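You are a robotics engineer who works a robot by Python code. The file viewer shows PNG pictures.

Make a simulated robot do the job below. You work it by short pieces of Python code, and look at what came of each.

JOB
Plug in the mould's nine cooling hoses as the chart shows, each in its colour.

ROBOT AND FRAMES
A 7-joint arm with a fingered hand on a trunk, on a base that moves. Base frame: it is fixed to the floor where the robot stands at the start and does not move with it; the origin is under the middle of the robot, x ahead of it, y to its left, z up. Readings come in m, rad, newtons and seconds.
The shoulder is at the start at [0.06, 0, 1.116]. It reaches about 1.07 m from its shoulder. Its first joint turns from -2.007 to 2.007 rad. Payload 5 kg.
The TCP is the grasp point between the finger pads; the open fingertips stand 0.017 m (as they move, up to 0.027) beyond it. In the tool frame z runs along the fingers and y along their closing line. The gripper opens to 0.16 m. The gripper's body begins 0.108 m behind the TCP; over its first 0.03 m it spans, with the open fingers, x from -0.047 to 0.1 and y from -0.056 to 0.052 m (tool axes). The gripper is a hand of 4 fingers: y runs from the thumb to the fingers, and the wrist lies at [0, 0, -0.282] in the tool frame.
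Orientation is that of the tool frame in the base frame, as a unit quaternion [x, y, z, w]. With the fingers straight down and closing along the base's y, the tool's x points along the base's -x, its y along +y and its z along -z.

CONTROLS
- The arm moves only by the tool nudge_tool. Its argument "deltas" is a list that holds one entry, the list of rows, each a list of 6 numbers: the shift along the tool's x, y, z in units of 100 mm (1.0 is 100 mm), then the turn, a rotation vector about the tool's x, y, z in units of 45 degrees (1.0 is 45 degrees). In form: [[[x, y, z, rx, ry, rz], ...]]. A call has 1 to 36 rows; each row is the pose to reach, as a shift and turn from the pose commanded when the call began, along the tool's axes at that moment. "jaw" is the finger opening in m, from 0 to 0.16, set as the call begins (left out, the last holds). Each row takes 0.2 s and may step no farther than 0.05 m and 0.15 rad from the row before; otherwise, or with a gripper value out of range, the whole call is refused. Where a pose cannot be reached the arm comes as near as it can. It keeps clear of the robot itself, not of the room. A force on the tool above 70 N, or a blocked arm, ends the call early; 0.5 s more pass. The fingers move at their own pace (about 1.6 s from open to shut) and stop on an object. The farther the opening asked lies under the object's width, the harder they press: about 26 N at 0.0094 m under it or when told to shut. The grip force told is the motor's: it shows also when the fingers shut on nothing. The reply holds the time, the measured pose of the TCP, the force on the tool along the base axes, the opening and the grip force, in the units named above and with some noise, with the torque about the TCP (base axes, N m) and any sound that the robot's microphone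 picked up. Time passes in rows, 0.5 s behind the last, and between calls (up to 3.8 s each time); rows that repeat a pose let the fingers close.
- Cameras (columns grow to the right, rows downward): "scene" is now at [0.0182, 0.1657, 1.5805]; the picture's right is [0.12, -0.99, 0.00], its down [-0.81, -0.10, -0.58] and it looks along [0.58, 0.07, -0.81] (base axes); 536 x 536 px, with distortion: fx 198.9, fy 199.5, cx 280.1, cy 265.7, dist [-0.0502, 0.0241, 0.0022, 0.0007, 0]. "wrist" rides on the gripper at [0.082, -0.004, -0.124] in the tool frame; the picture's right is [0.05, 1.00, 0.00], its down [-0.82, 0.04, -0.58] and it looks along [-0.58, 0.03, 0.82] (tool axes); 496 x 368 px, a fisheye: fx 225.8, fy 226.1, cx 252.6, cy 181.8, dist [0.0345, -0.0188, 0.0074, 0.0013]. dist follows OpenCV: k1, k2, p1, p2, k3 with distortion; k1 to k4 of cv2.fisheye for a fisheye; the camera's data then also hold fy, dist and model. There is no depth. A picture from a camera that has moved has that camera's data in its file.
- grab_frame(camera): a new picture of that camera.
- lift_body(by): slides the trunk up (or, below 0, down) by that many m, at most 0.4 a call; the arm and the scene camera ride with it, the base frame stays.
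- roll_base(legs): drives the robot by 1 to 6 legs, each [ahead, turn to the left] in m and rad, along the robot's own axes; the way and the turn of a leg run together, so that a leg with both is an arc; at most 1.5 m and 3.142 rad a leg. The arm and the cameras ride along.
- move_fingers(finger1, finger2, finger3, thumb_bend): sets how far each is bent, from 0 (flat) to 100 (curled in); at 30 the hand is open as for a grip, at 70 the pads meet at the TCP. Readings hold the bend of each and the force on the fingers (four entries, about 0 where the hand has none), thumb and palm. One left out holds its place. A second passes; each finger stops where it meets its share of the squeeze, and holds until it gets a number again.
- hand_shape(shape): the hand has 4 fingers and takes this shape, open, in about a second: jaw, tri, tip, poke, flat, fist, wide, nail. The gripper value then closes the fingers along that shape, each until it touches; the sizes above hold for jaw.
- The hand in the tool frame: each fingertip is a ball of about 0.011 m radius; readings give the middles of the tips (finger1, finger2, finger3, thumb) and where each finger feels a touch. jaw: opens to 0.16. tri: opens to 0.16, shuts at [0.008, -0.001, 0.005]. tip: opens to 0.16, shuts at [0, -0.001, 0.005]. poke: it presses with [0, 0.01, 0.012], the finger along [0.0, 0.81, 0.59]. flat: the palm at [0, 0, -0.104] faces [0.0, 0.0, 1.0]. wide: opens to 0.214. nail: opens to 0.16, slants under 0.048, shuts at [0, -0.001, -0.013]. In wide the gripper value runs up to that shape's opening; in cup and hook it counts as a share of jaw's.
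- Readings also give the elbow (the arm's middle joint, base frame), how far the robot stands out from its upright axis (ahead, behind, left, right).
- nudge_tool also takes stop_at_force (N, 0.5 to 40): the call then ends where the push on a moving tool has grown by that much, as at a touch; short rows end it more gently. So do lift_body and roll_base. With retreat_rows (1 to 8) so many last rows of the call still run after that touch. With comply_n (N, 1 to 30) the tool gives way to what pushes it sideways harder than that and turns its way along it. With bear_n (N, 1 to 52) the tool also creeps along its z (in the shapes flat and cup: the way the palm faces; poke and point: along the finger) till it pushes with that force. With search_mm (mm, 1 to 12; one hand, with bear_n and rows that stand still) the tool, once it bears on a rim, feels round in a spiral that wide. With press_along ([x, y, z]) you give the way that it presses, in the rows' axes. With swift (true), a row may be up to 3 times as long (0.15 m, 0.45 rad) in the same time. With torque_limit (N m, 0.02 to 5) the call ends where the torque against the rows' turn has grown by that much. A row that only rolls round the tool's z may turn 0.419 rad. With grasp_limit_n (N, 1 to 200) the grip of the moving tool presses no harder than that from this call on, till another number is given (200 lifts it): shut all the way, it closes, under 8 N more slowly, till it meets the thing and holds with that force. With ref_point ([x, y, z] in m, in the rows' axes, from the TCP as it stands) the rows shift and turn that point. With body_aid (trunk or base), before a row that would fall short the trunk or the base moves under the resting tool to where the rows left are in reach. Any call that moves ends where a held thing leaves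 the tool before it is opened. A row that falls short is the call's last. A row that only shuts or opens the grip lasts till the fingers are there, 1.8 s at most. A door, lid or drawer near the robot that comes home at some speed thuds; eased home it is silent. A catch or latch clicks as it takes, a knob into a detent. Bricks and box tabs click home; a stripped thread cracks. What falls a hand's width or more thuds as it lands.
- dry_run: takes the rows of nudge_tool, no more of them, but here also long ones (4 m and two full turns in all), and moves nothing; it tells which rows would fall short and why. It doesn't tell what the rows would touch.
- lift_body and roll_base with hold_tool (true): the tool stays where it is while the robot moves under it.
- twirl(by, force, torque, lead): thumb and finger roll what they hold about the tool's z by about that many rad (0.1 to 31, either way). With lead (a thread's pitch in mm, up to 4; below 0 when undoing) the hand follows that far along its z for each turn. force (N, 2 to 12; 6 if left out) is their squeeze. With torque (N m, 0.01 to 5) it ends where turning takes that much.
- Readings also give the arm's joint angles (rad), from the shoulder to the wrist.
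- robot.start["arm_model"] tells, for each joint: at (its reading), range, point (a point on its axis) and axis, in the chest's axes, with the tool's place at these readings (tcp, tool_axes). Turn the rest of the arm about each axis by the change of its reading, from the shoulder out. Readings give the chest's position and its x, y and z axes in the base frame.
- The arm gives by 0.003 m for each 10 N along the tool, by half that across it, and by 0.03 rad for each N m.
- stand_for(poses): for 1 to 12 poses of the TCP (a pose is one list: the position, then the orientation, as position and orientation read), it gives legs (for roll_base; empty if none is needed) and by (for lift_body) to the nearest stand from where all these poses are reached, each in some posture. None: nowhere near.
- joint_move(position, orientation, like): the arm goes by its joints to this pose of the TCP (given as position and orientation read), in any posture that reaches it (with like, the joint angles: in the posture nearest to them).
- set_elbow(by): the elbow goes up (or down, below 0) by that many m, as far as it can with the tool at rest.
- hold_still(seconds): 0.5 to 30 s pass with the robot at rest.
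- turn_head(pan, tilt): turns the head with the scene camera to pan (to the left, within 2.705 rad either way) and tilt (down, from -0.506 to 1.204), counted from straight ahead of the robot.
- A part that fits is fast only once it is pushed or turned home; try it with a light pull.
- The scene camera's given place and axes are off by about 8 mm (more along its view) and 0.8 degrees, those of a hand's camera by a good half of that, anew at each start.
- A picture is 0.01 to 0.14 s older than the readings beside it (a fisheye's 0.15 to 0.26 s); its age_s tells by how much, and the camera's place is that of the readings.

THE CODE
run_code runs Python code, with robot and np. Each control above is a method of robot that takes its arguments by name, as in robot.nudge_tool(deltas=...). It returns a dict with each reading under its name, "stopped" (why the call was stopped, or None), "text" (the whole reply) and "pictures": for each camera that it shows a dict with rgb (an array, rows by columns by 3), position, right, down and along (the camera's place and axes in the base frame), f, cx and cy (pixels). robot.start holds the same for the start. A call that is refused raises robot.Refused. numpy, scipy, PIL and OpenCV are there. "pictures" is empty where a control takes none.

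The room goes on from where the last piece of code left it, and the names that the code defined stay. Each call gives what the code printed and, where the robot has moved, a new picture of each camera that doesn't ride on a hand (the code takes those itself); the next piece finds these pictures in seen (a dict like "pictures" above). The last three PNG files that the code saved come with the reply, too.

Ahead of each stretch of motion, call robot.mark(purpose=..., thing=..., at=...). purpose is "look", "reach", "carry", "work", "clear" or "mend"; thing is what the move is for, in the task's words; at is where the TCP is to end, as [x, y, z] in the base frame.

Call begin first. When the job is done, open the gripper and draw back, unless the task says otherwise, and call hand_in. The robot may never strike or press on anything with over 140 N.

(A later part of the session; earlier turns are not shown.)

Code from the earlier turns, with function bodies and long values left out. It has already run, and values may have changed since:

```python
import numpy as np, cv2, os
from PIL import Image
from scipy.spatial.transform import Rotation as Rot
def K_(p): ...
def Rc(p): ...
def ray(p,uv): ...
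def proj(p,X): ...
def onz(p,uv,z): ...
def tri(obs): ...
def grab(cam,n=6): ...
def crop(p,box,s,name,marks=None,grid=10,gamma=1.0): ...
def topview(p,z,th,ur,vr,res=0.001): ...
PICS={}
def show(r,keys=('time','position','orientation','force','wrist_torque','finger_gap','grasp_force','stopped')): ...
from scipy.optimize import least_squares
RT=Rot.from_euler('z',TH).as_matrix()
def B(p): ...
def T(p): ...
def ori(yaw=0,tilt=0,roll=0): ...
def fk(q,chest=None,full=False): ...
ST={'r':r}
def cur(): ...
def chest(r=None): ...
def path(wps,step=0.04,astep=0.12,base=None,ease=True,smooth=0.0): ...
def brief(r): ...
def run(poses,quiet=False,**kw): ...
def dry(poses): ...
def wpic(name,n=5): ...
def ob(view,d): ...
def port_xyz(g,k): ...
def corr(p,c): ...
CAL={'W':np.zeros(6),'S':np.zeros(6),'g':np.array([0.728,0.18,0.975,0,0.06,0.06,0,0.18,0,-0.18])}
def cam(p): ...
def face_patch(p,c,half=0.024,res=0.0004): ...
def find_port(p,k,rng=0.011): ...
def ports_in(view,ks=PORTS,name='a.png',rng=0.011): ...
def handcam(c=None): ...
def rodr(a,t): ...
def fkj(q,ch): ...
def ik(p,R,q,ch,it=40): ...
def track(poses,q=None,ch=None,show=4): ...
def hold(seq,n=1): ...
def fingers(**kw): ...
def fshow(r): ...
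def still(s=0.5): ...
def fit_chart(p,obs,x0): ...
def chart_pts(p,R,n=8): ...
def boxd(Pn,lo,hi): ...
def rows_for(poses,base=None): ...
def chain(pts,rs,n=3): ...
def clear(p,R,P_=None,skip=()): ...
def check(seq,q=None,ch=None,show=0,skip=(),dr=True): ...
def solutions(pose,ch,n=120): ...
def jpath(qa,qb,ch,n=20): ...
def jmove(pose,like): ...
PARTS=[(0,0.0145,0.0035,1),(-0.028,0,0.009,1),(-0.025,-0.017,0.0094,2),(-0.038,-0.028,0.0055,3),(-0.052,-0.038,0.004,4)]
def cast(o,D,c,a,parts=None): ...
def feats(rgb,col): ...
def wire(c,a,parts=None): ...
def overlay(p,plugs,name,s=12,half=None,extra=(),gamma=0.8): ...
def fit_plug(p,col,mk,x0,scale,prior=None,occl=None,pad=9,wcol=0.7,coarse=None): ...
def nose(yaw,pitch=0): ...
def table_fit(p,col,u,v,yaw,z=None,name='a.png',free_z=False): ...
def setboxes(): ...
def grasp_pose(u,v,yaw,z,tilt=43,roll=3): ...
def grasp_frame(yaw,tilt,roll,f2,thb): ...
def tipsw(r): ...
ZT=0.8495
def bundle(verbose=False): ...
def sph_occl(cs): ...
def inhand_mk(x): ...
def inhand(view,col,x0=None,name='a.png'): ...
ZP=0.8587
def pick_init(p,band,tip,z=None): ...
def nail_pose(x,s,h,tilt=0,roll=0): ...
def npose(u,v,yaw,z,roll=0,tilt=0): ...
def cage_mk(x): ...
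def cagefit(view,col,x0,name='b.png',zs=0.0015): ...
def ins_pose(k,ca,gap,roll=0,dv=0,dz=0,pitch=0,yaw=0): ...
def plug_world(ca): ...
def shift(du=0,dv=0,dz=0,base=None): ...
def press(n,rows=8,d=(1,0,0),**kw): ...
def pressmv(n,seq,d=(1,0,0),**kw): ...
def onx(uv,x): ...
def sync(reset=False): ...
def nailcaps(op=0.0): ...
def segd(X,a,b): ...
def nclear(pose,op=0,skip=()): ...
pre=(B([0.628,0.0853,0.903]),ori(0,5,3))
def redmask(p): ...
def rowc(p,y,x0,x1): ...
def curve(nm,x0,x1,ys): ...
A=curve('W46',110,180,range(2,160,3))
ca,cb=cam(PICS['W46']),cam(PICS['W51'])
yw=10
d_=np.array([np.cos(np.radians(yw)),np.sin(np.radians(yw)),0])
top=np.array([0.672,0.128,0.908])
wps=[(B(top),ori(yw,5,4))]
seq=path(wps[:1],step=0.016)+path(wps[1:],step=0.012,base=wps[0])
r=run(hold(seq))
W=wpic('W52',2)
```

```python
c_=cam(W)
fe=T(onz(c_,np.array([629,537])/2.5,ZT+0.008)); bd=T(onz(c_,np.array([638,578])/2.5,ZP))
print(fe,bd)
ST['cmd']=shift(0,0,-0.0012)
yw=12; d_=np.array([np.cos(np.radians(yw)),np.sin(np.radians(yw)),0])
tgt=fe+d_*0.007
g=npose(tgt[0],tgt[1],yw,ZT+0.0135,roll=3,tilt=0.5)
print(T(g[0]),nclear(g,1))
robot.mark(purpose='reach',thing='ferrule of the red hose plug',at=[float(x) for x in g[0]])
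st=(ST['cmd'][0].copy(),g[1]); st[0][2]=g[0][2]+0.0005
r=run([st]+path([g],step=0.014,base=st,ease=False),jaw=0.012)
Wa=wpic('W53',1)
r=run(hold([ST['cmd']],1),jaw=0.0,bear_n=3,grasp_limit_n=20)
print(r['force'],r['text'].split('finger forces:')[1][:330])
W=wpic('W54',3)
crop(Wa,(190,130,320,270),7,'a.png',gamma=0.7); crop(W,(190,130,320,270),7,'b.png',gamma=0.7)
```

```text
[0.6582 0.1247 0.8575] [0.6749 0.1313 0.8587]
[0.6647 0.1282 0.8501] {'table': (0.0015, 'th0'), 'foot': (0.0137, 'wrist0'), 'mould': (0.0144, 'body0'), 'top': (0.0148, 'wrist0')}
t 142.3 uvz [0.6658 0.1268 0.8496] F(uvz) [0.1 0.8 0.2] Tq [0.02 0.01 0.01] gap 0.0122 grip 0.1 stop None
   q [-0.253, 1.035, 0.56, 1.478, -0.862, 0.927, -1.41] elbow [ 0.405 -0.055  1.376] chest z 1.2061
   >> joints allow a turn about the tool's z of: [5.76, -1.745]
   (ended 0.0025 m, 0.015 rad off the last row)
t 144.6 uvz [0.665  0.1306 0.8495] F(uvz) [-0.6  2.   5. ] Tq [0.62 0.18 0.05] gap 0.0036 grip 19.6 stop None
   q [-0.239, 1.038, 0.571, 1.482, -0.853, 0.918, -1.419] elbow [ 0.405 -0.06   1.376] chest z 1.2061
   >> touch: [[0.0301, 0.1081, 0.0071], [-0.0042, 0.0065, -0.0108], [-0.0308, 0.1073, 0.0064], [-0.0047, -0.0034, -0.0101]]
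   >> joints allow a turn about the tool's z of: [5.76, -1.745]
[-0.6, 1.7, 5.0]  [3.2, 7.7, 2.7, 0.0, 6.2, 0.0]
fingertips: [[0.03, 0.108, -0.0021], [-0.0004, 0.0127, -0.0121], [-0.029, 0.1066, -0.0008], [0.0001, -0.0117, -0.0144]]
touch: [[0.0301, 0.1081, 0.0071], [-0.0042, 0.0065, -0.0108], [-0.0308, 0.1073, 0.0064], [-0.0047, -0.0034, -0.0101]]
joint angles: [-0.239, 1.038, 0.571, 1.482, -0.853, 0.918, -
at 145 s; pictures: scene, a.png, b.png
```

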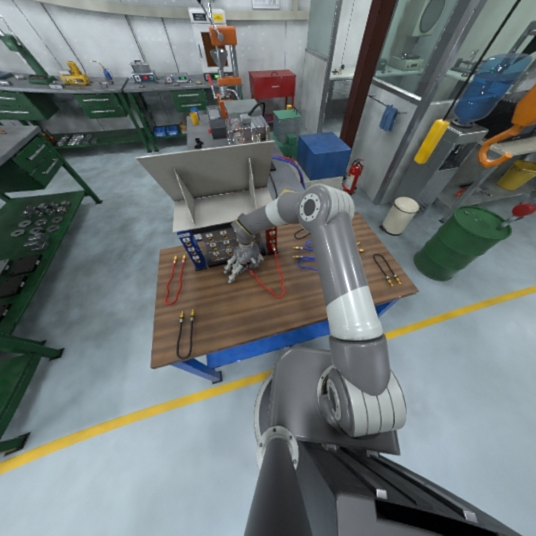

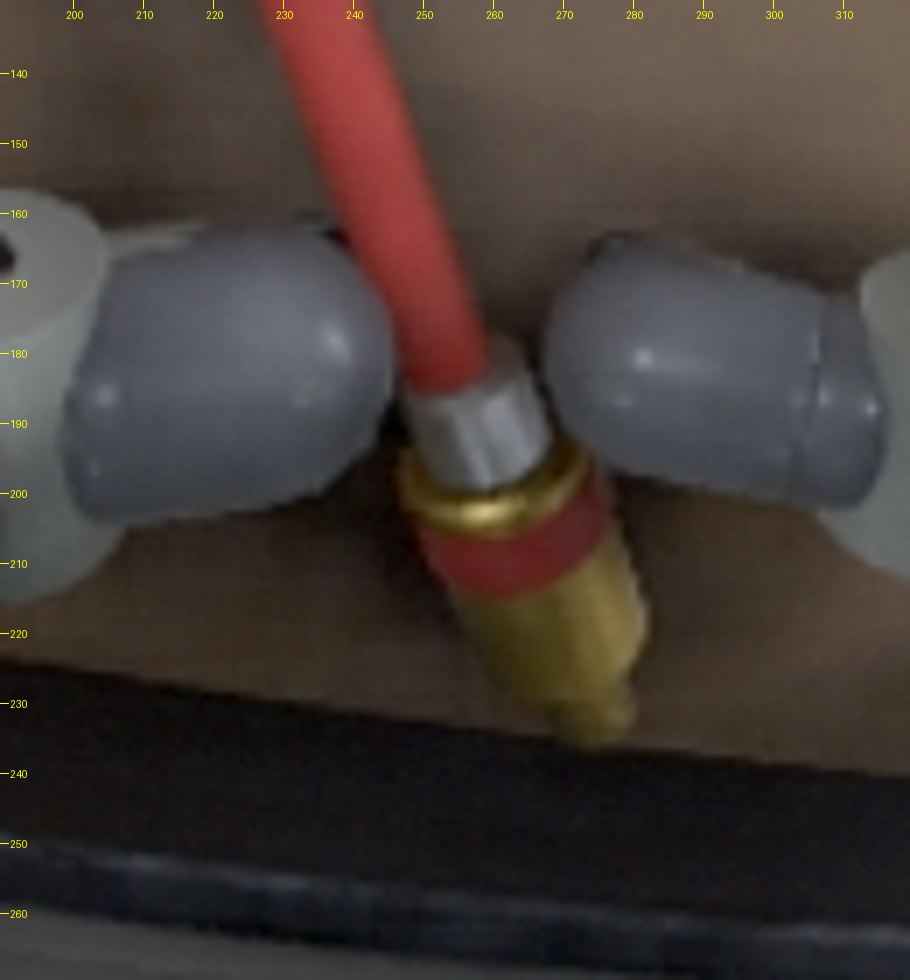

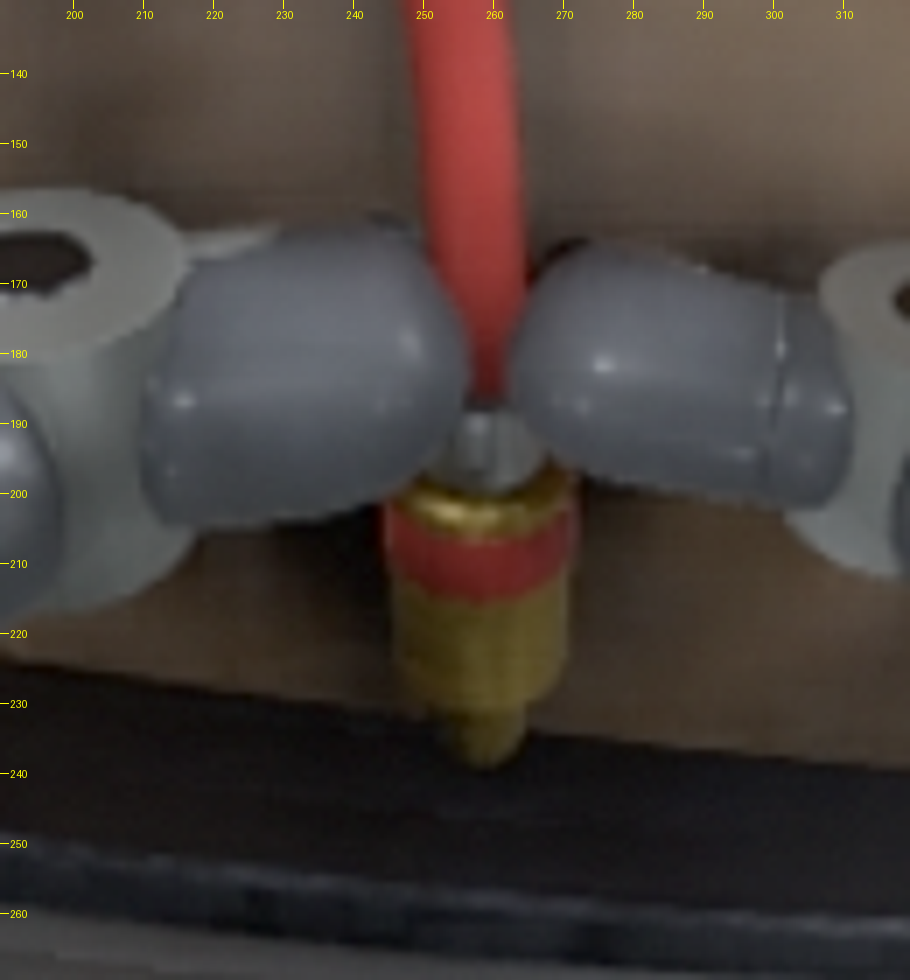

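```python
ST['cmd']=shift(0,0,-0.0025)
P12=T(port_xyz(CAL['g'],'12')); print(P12)
pre=(B([P12[0]-0.0405-0.014-0.016,P12[1],P12[2]-0.0115]),ori(0,6,3))
robot.mark(purpose='carry',thing='red hose plug to port 12',at=[float(x) for x in pre[0]])
seq=hold(path([shift(-0.002,0,0.015),shift(-0.004,0.012,-0.012,base=pre),pre],step=0.014,smooth=1.0))
print(min((list(nclear(s_,0,skip=('table',)).items())[0] for s_ in seq),key=lambda kv:kv[1][0]))
r=run(seq)
print(sync(True))
print(r['force'],r['text'].split('finger forces:')[1][:330])
W=wpic('W55',3)
Image.fromarray(W['rgb'].astype(np.uint8)).resize((1240,920),Image.LANCZOS).save('a.png')
PARTS0=list(PARTS); KS=0.9625
PARTS=[(a*KS,b*KS,c*KS,d) for a,b,c,d in PARTS0]
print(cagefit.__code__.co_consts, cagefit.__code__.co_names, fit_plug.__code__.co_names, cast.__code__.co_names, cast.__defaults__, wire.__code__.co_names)
x2=cagefit('W55','red',np.array([0.002,-0.0085,0.0405,2,0])); print(x2)
```

```text
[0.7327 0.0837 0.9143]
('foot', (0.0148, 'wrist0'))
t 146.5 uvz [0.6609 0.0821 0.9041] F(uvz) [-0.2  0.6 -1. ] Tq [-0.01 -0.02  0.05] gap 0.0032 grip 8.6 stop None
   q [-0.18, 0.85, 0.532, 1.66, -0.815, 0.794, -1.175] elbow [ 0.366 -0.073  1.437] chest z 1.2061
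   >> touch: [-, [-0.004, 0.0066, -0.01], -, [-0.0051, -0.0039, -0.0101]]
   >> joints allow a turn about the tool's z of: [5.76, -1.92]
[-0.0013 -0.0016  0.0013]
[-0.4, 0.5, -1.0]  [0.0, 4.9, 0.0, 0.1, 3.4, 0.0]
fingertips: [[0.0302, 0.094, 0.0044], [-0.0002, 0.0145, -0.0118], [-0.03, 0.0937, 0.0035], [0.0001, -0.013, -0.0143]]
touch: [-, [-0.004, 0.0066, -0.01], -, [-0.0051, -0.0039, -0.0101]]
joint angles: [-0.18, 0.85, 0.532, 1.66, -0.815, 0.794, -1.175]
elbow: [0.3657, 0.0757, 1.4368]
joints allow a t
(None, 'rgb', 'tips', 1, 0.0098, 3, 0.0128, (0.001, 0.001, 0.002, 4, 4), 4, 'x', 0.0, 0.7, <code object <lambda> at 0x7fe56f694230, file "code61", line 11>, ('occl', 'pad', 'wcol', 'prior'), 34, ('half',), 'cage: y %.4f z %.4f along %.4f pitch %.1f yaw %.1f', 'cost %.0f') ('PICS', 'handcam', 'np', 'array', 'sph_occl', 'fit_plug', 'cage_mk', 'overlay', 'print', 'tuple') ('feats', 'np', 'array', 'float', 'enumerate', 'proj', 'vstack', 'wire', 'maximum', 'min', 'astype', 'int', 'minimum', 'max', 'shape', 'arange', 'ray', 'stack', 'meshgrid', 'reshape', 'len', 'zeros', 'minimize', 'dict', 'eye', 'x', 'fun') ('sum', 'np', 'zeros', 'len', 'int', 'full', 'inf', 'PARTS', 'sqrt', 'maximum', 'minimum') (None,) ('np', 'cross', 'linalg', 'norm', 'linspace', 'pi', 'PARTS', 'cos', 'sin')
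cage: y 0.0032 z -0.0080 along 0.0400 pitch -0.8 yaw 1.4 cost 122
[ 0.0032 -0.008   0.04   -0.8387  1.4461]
at 146 s; pictures: scene, a.png, b.png
```

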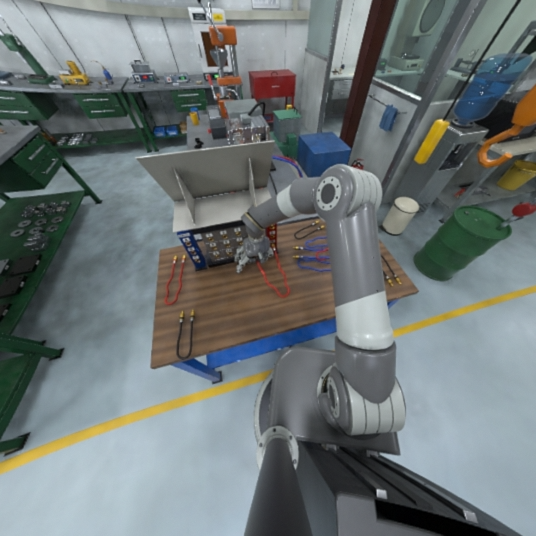

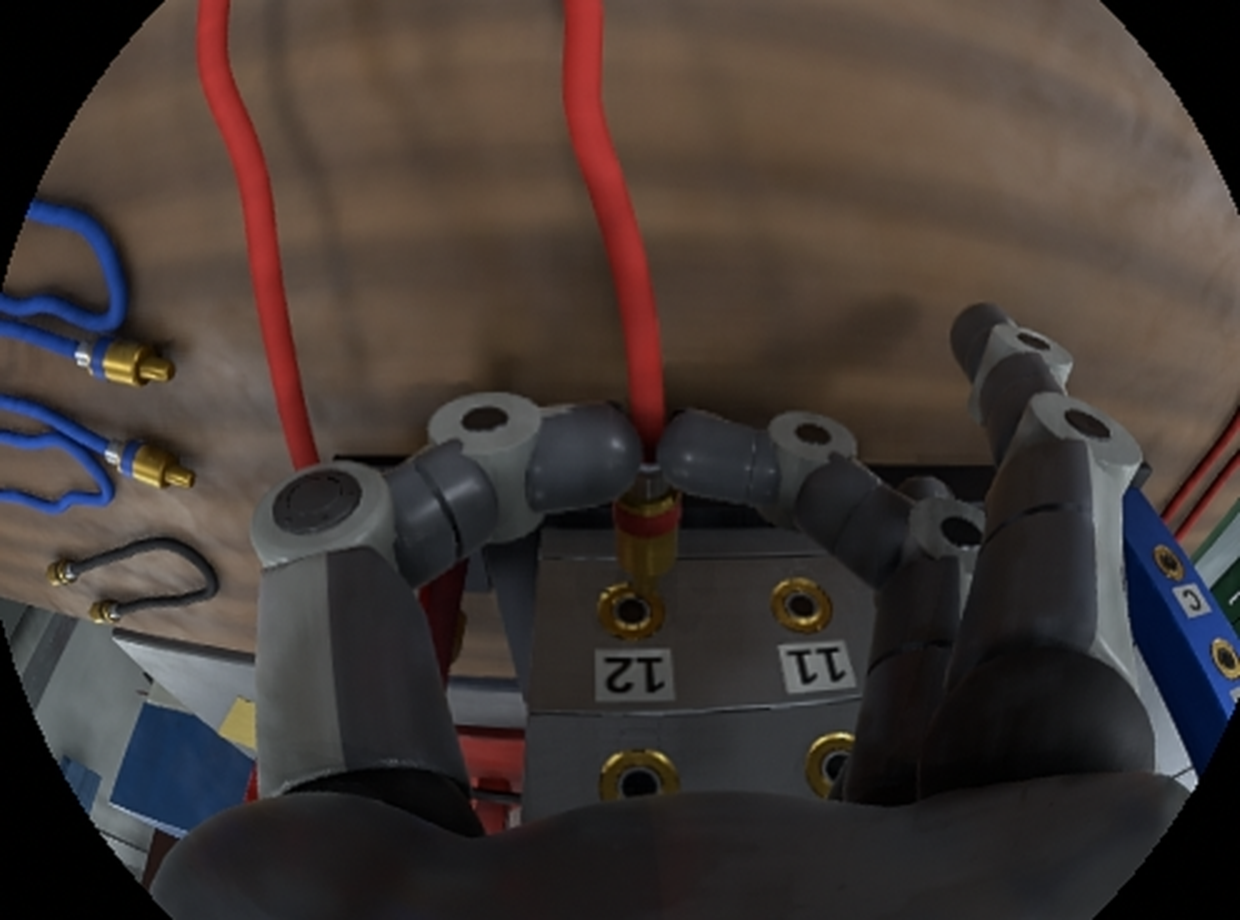

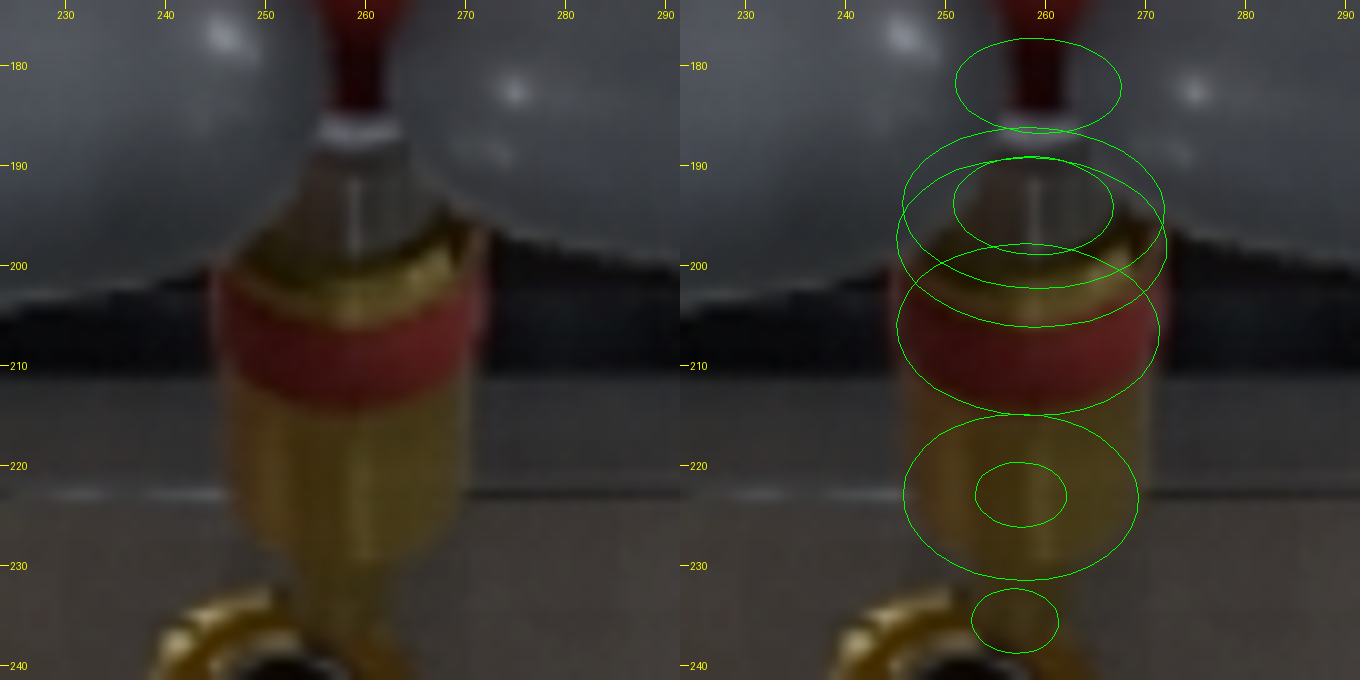

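```python
LN=0.014; LF=0.0366
def port_seen(view,k,ks,name='c.png',thr=0.55):
    c_=cam(PICS[view]); det=ports_in(view,ks,name=name)
    P0=T(port_xyz(CAL['g'],k)); offs=[];ws=[]
    for kk,(uv,sc) in det.items():
        Pk=T(port_xyz(CAL['g'],kk)); d=ray(c_,np.array(uv,float))
        if isinstance(d,tuple): d=d[-1]
        o=T(np.array(c_['position'])); d=RT.T@d
        X=o+d*(Pk[0]-o[0])/d[0]
        print('  port',kk,'score %.2f'%sc,'off',(X-Pk)[1:])
        if sc>thr: offs.append(X-Pk); ws.append(1/(0.04+np.linalg.norm(Pk-P0))**2)
    off=np.average(offs,axis=0,weights=ws) if offs else np.zeros(3)
    return P0+off
def at_pt(pt_tool,X,R): return (B(X)-R@pt_tool,R)
def plan_ins(Pp,x,roll=3,tilt0=None,tilt1=7,yaw1=3,pitch0=1.5,depth1=0.006):
    c,a=cage_mk(x); fe=c-LF*a; nt=c+LN*a
    # hand orientation at entry: plug along +u with small nose-up pitch
    def res(z):
        d=RT.T@ori(z[0],z[1],roll)@a
        return [np.degrees(np.arctan2(d[1],d[0])),np.degrees(np.arcsin(d[2]))-pitch0]
    y0,t0=least_squares(res,[0,3]).x
    if tilt0 is not None and t0<tilt0: t0=tilt0
    R0=ori(y0,t0,roll); d0=RT.T@R0@a
    e=np.array([1.0,0,0])
    A=at_pt(nt,Pp-0.004*e,R0); Bq=at_pt(nt,Pp+0.002*e,R0)
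    feB=T(Bq[0]+R0@fe)
    # depth1: ferrule end half way onto the axis
    fe1=Pp+(depth1-LN-LF)*e; fe1[1:]=0.5*(feB[1:]+Pp[1:])
    R1=ori(max(y0,yaw1),max(t0,tilt1),roll)
    Rm=ori(y0+0.3*(max(y0,yaw1)-y0),t0+0.3*(max(t0,tilt1)-t0),roll)
    C=at_pt(fe,fe1,Rm)
    D=at_pt(fe,Pp-LF*e,R1)
    print('entry yaw %.1f tilt %.1f plug pitch %.1f'%(y0,t0,np.degrees(np.arcsin(d0[2]))))
    return A,Bq,C,D
Pp=port_seen('W55','12',['12','11','8'])
print(Pp)
A,Bq,C,D=plan_ins(Pp,x2)
for q_ in (A,Bq,C,D): print(T(q_[0]),nclear(q_,0))
```

```text
port 12 score 0.66 off [ 0.0012 -0.    ]
  port 11 score 0.72 off [ 0.0012 -0.0008]
  port 8 score 0.64 off [ 0.0012 -0.002 ]
[0.7327 0.0849 0.9139]
entry yaw -1.4 tilt 0.6 plug pitch 1.5
[0.6747 0.0821 0.9044] {'foot': (0.0067, 'wrist0'), 'top': (0.0075, 'wrist0'), 'mould': (0.012, 'body0'), 'chart': (0.0177, 'wrist0')}
[0.6807 0.0821 0.9044] {'foot': (0.0007, 'wrist0'), 'top': (0.0015, 'wrist0'), 'mould': (0.006, 'body0'), 'chart': (0.0117, 'wrist0')}
[0.685  0.082  0.9049] {'top': (0.0029, 'wrist0'), 'foot': (0.0032, 'wrist0'), 'mould': (0.0065, 'body0'), 'chart': (0.0141, 'wrist0')}
[0.6938 0.0819 0.9054] {'mould': (0.0062, 'f30'), 'top': (0.0074, 'body0'), 'foot': (0.01, 'wrist0'), 'red': (0.0169, 'body0')}
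at 146 s; pictures: c.png
```

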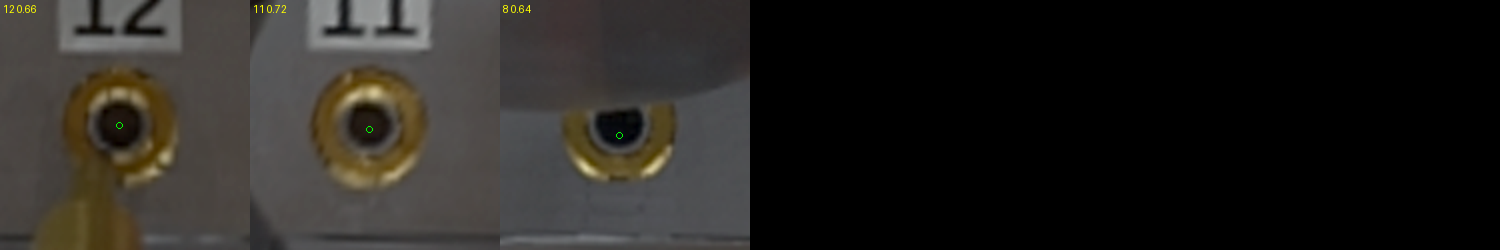

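```python
def cam_at(view,pose):
    c=dict(handcam()); p,R=pose
    for k in('right','down','along'): c[k]=R@np.array(c[k])
    c['position']=p+R@np.array(c['position']); c['rgb']=PICS[view]['rgb']
    return c
def port_seen(view,k,ks,name='c.png',thr=0.55,pose=None):
    c_=cam_at(view,pose or ST['cmd']); det=ports_in(view,ks,name=name)
    P0=T(port_xyz(CAL['g'],k)); offs=[];ws=[]
    for kk,(uv,sc) in det.items():
        Pk=T(port_xyz(CAL['g'],kk)); d=ray(c_,np.array(uv,float))
        if isinstance(d,tuple): d=d[-1]
        o=T(np.array(c_['position'])); d=RT.T@d
        X=o+d*(Pk[0]-o[0])/d[0]
        print('  port',kk,'score %.2f'%sc,'off',(X-Pk)[1:])
        if sc>thr: offs.append(X-Pk); ws.append(1/(0.04+np.linalg.norm(Pk-P0))**2)
    off=np.average(offs,axis=0,weights=ws) if offs else np.zeros(3)
    return P0+off
Pp=port_seen('W55','12',['12','11']); print(Pp)
A,Bq,C,D=plan_ins(Pp,x2,tilt0=3.5,tilt1=7.5)
for q_ in (A,Bq,C,D): print(T(q_[0]),nclear(q_,0))
robot.mark(purpose='work',thing='red hose plug into port 12',at=[float(x) for x in D[0]])
r=run(path([A,Bq,C],step=0.004,ease=False),stop_at_force=7)
print(r['force'],r['text'].split('finger forces:')[1][:330])
W=wpic('W56',2); crop(W,(200,160,300,270),9,'a.png',gamma=0.6)
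```

```text
port 12 score 0.66 off [-0.0005 -0.0002]
  port 11 score 0.72 off [-0.0001 -0.0012]
[0.7327 0.0833 0.9139]
entry yaw -1.4 tilt 3.5 plug pitch 4.4
[0.6753 0.0806 0.9017] {'top': (0.0161, 'body0'), 'mould': (0.0164, 'f30'), 'foot': (0.017, 'wrist0'), 'hoseF': (0.026, 'th2')}
[0.6813 0.0806 0.9017] {'top': (0.0102, 'wrist0'), 'mould': (0.0104, 'f30'), 'foot': (0.011, 'wrist0'), 'red': (0.0214, 'body0')}
[0.6854 0.0805 0.9036] {'mould': (0.0088, 'f30'), 'top': (0.0095, 'wrist0'), 'foot': (0.0109, 'wrist0'), 'red': (0.0196, 'body0')}
[0.6939 0.0803 0.9054] {'mould': (0.0061, 'f30'), 'top': (0.0084, 'body0'), 'foot': (0.0117, 'wrist0'), 'red': (0.0164, 'body0')}
   (ended 0.0076 m, 0.030 rad off the last row)
t 148.5 uvz [0.6787 0.0797 0.9   ] F(uvz) [-3.   0.4 -0.4] Tq [-0.01 -0.06  0.01] gap 0.0033 grip 15.3 stop stopped in row 7: the force on the tool changed by as much as was asked; the commanded pose now lies on the row's line, as far along as the tool got
   q [-0.175, 0.909, 0.543, 1.553, -0.796, 0.888, -1.253] elbow [ 0.378 -0.075  1.418] chest z 1.2061
   >> touch: [-, [-0.0043, 0.0066, -0.0103], -, [-0.005, -0.0038, -0.0096]]
   >> joints allow a turn about the tool's z of: [5.76, -1.92]
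   >> stopped in row 7: the force on the tool changed by as much as was asked; the commanded pose now lies on the row's line, as far along as the tool got
[-2.9, -0.8, -0.4]  [0.1, 6.9, 0.0, 0.0, 5.2, 0.1]
fingertips: [[0.0302, 0.094, 0.0044], [-0.0002, 0.0145, -0.0118], [-0.03, 0.0937, 0.0035], [0.0001, -0.013, -0.0143]]
touch: [-, [-0.0043, 0.0066, -0.0103], -, [-0.005, -0.0038, -0.0096]]
joint angles: [-0.175, 0.909, 0.543, 1.553, -0.796, 0.888, -1.253]
elbow: [0.3777, 0.0784, 1.4175]
joints allo
at 148 s; pictures: scene, c.png, a.png
```

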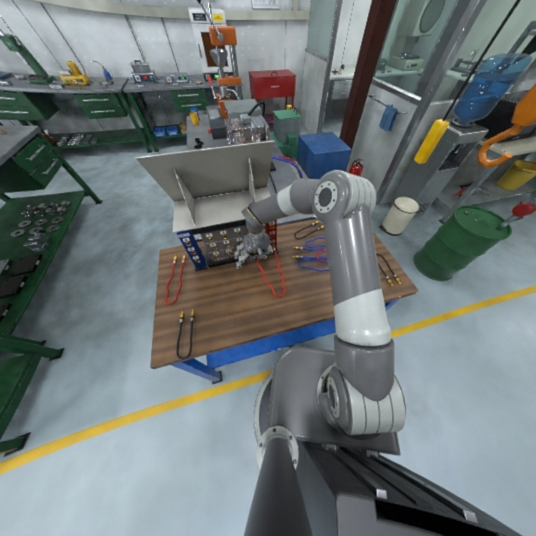

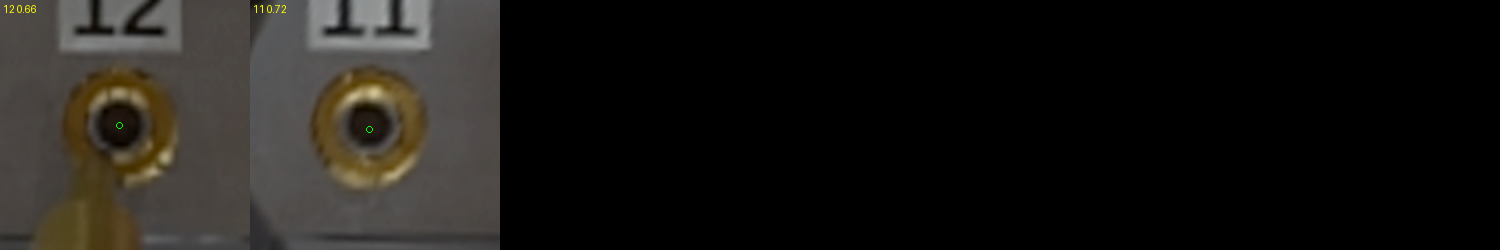

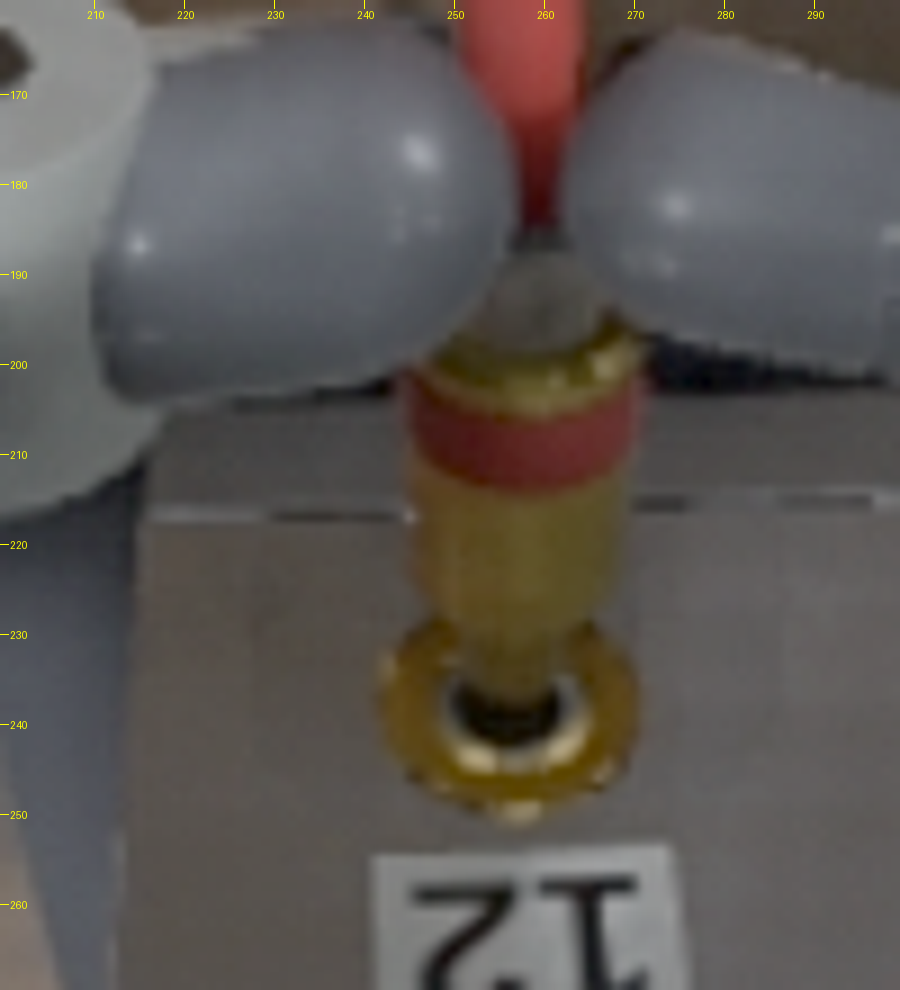

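```python
ST['cmd']=shift(0.0012,0,0)
r=run([shift(-0.002,0,0.002),shift(-0.002,0,0.0036),shift(0.002,0,0.0036),shift(0.005,0,0.0038)],stop_at_force=8)
print(r['force'],r['text'].split('finger forces:')[1][:230])
W=wpic('W57',2); crop(W,(200,160,300,270),9,'a.png',gamma=0.6)
```

```text
(ended 0.0068 m, 0.004 rad off the last row)
t 149.9 uvz [0.6781 0.0806 0.9041] F(uvz) [-1.9  0.9 -0.8] Tq [-0.02 -0.05 -0.03] gap 0.0025 grip 14.0 stop stopped in row 4: the force on the tool changed by as much as was asked; the commanded pose now lies on the row's line, as far along as the tool got
   q [-0.175, 0.902, 0.545, 1.555, -0.794, 0.89, -1.253] elbow [ 0.376 -0.076  1.418] chest z 1.2061
   >> touch: [-, [-0.0042, 0.0068, -0.0096], -, [-0.0054, -0.0037, -0.0106]]
   >> joints allow a turn about the tool's z of: [5.76, -1.92]
   >> stopped in row 4: the force on the tool changed by as much as was asked; the commanded pose now lies on the row's line, as far along as the tool got
[-2.1, 0.1, -0.8]  [0.0, 6.1, 0.0, 0.0, 5.0, 0.1]
fingertips: [[0.0306, 0.0948, 0.0041], [0.0, 0.0146, -0.0112], [-0.0299, 0.0954, 0.005], [0.0001, -0.013, -0.0143]]
touch: [-, [-0.0042, 0.0068, -0.0096], -, [-0.0054, -0.0037, -0.0106]]
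joint angle
at 150 s; pictures: scene, a.png
```

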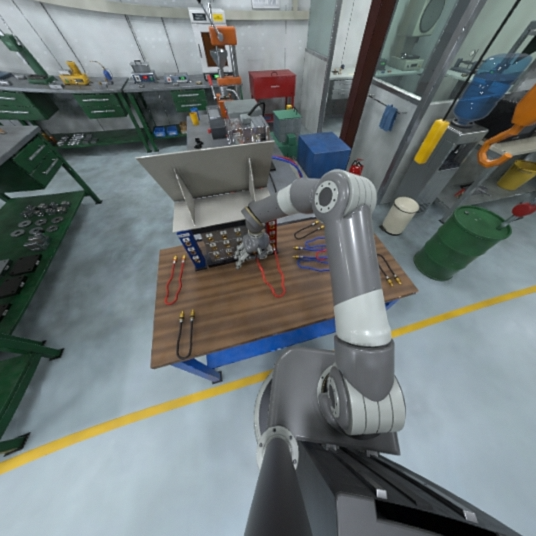

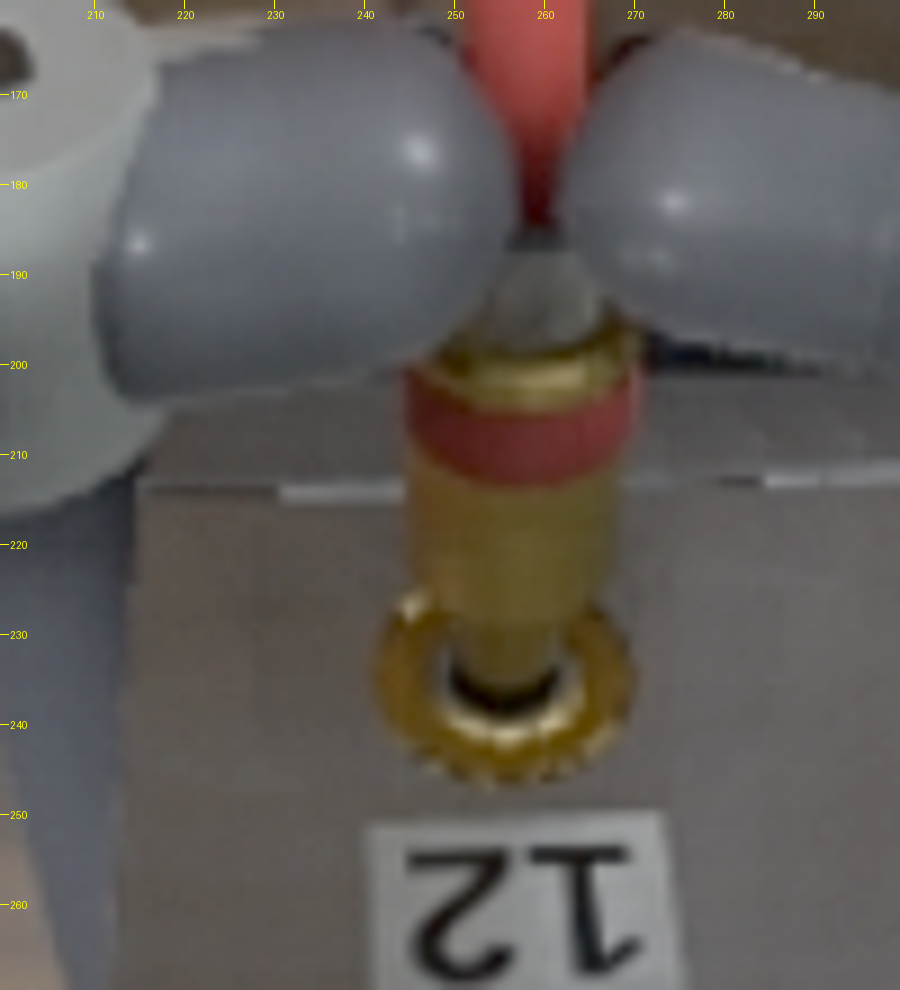

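```python
W=wpic('W58',8)
ims=[]
for nm,box in (('W58',(238,215,274,251)),('W56',(238,218,274,254)),('W41',(232,218,268,254))):
    crop(PICS[nm],box,14,'t.png',gamma=0.55); ims.append(np.array(Image.open('t.png').convert('RGB')))
Image.fromarray(np.hstack(ims)).save('a.png'); os.remove('t.png')
crop(PICS['W46'],(40,105,100,145),18,'b.png',gamma=0.7)
crop(PICS['W44'],(80,90,150,135),16,'c.png',gamma=0.7)
```

```text
at 150 s; pictures: a.png, b.png, c.png
```

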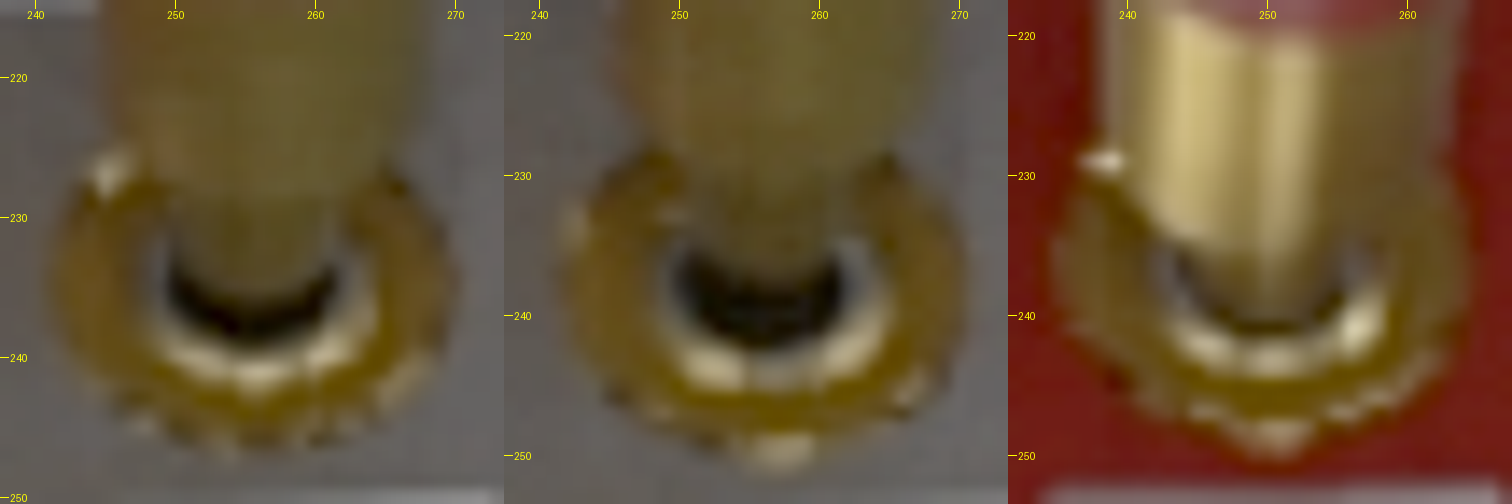

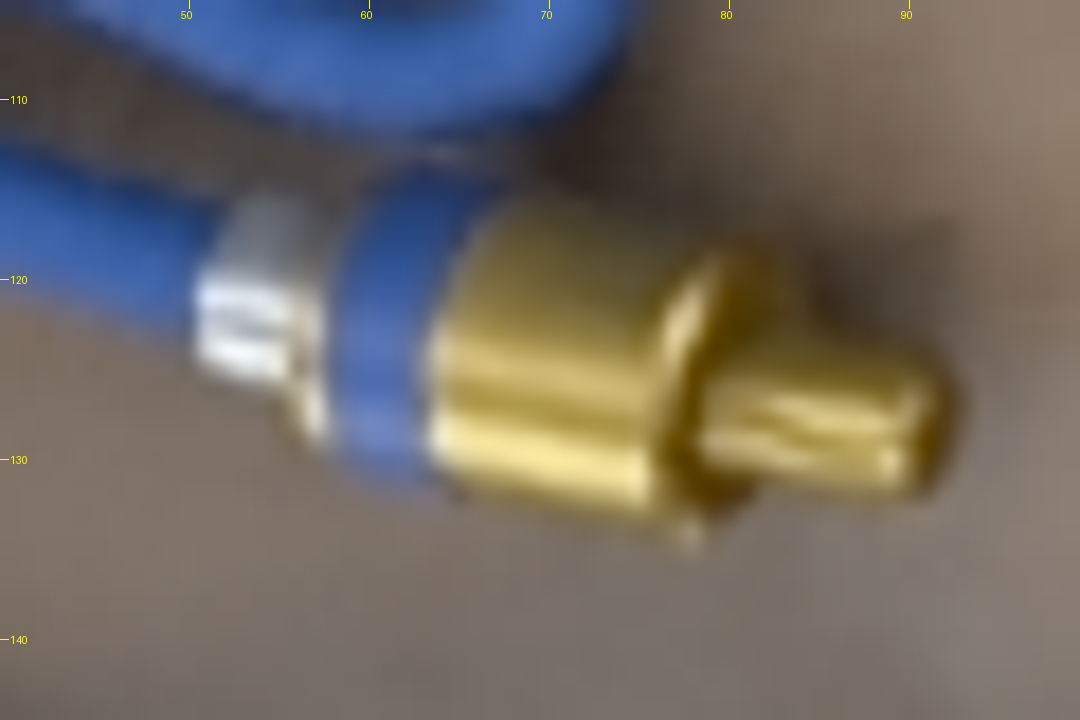

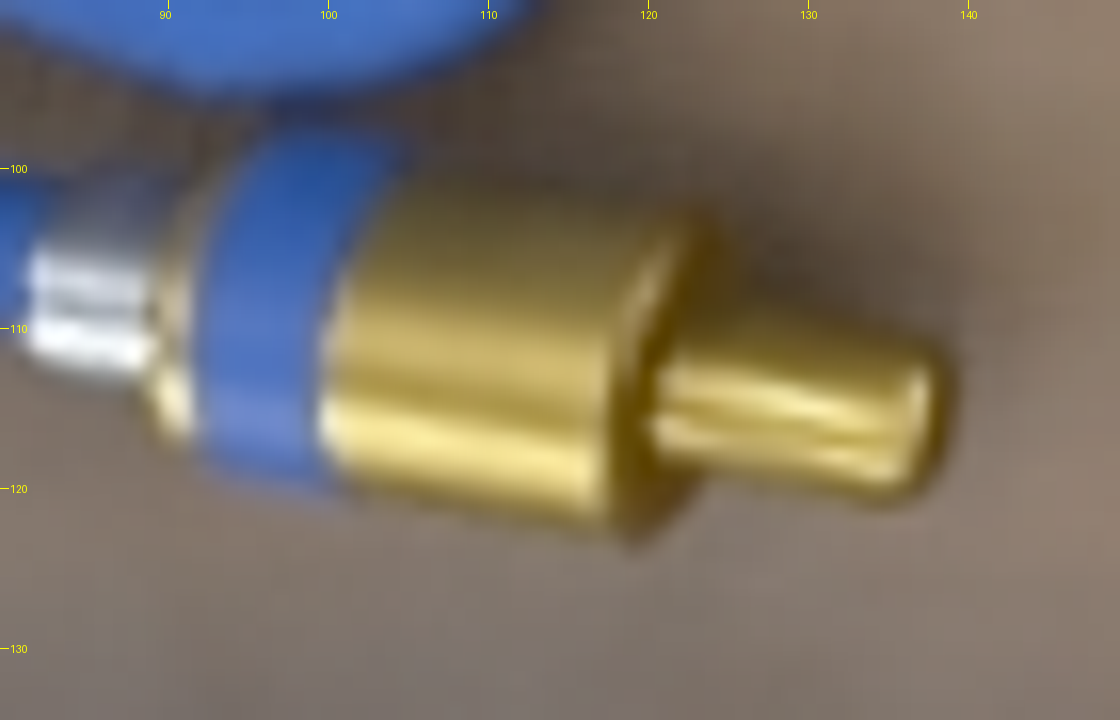

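```python
ST['cmd']=shift(0.001,0,0)
r=run([shift(-0.004,0,0.0003),shift(-0.004,-0.0002,0.0016),shift(0.0,-0.0002,0.0016),shift(0.004,-0.0002,0.0016),shift(0.008,-0.0002,0.0016)],stop_at_force=11)
print(r['force'],r['text'].split('finger forces:')[1][:230])
W=wpic('W59',3); crop(W,(220,180,290,255),13,'a.png',gamma=0.6)
```

```text
t 151.4 uvz [0.685  0.0799 0.905 ] F(uvz) [-4.7 -0.2 -0.8] Tq [-0.05 -0.06  0.05] gap 0.0025 grip 18.7 stop None
   q [-0.178, 0.915, 0.545, 1.527, -0.794, 0.911, -1.272] elbow [ 0.377 -0.075  1.418] chest z 1.2061
   >> touch: [-, [-0.0037, 0.0069, -0.0103], -, [-0.005, -0.0043, -0.0101]]
   >> joints allow a turn about the tool's z of: [5.76, -1.92]
[-4.3, -2.0, -0.8]  [0.1, 6.4, 0.0, 0.0, 5.2, 0.0]
fingertips: [[0.0306, 0.0948, 0.0041], [0.0005, 0.0134, -0.0112], [-0.0299, 0.0954, 0.005], [0.0001, -0.013, -0.0143]]
touch: [-, [-0.0037, 0.0069, -0.0103], -, [-0.005, -0.0043, -0.0101]]
joint ang
at 151 s; pictures: scene, a.png
```

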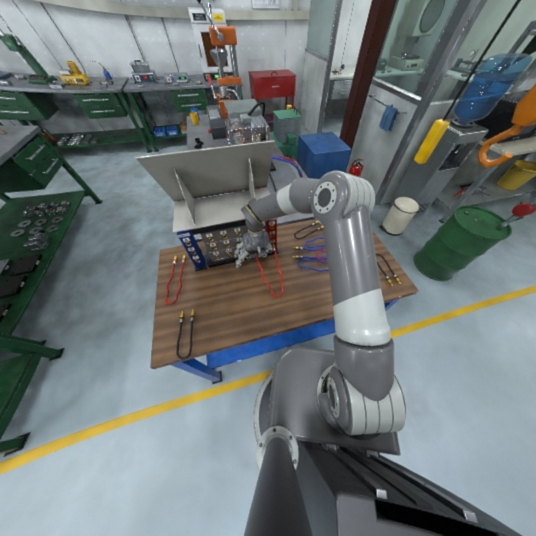

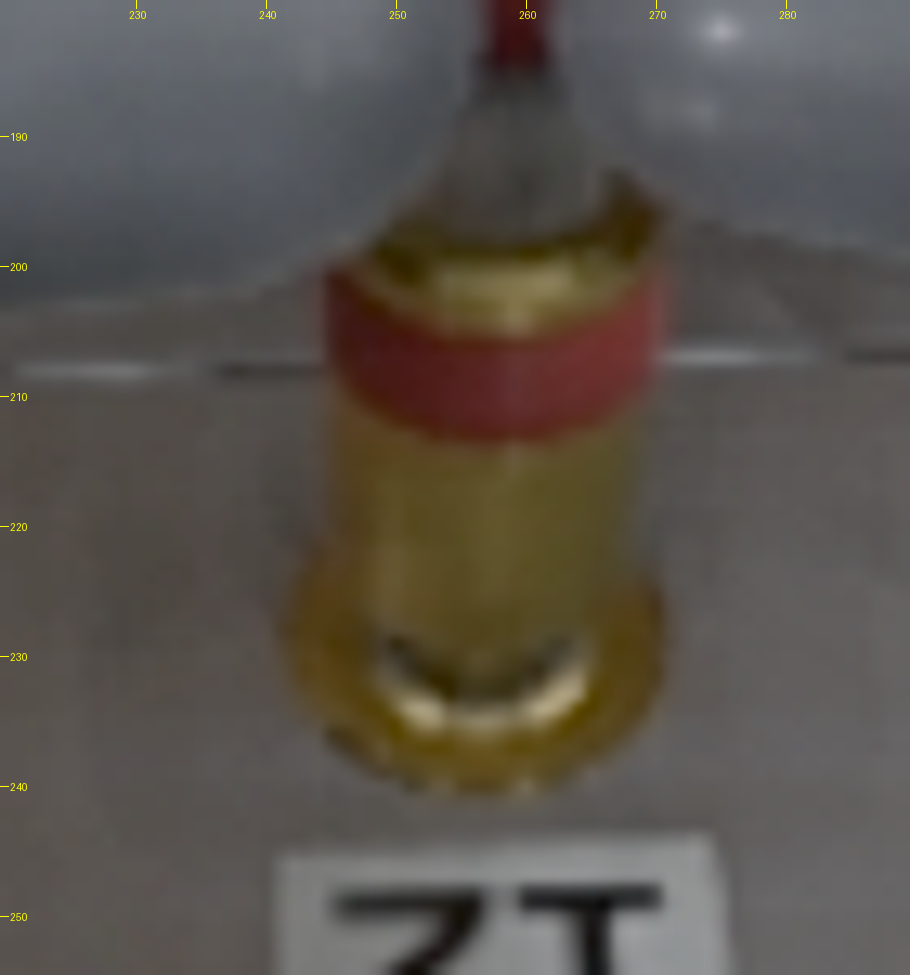

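```python
def about(pt_tool,R1,n,base=None,dv=0,dz=0):
    p,R=base or ST['cmd']; X=p+R@pt_tool; rv=Rot.from_matrix(R.T@R1).as_rotvec(); out=[]
    for i in range(1,n+1):
        Ri=R@Rot.from_rotvec(rv*i/n).as_matrix(); out.append((X-Ri@pt_tool+RT@np.array([0,dv,dz])*i/n,Ri))
    return out
c,a=cage_mk(x2); fe=c-LF*a
r=pressmv(24,hold(about(fe,ori(3,7.5,3),3),5),grasp_limit_n=25)
print(r['force'],r['text'].split('finger forces:')[1][:330])
W=wpic('W60',3); crop(W,(220,180,290,255),13,'a.png',gamma=0.6)
```

```text
(ended 0.0051 m, 0.004 rad off the last row)
t 153.2 uvz [0.693  0.0809 0.9052] F(uvz) [-18.4  -1.7   0.9] Tq [ 0.03 -0.23 -0.01] gap 0.0021 grip 25.1 stop None
   q [-0.166, 0.911, 0.552, 1.552, -0.813, 0.829, -1.29] elbow [ 0.376 -0.081  1.42 ] chest z 1.2056
   >> touch: [-, [-0.0043, 0.0073, -0.0108], -, [-0.0028, -0.0039, -0.0097]]
   >> joints allow a turn about the tool's z of: [5.76, -1.745]
   >> heard: snap
[-21.8, -12.6, 2.4]  [0.1, 14.0, 0.1, 0.1, 18.0, 0.1]
fingertips: [[0.0306, 0.0948, 0.0041], [-0.0001, 0.0124, -0.0119], [-0.0299, 0.0954, 0.005], [-0.0002, -0.0118, -0.0141]]
touch: [-, [-0.0043, 0.0073, -0.0108], -, [-0.0028, -0.0039, -0.0097]]
joint angles: [-0.166, 0.911, 0.552, 1.552, -0.813, 0.829, -1.29]
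elbow: [0.378, 0.0723, 1.4201]
joints
at 153 s; pictures: scene, a.png
```

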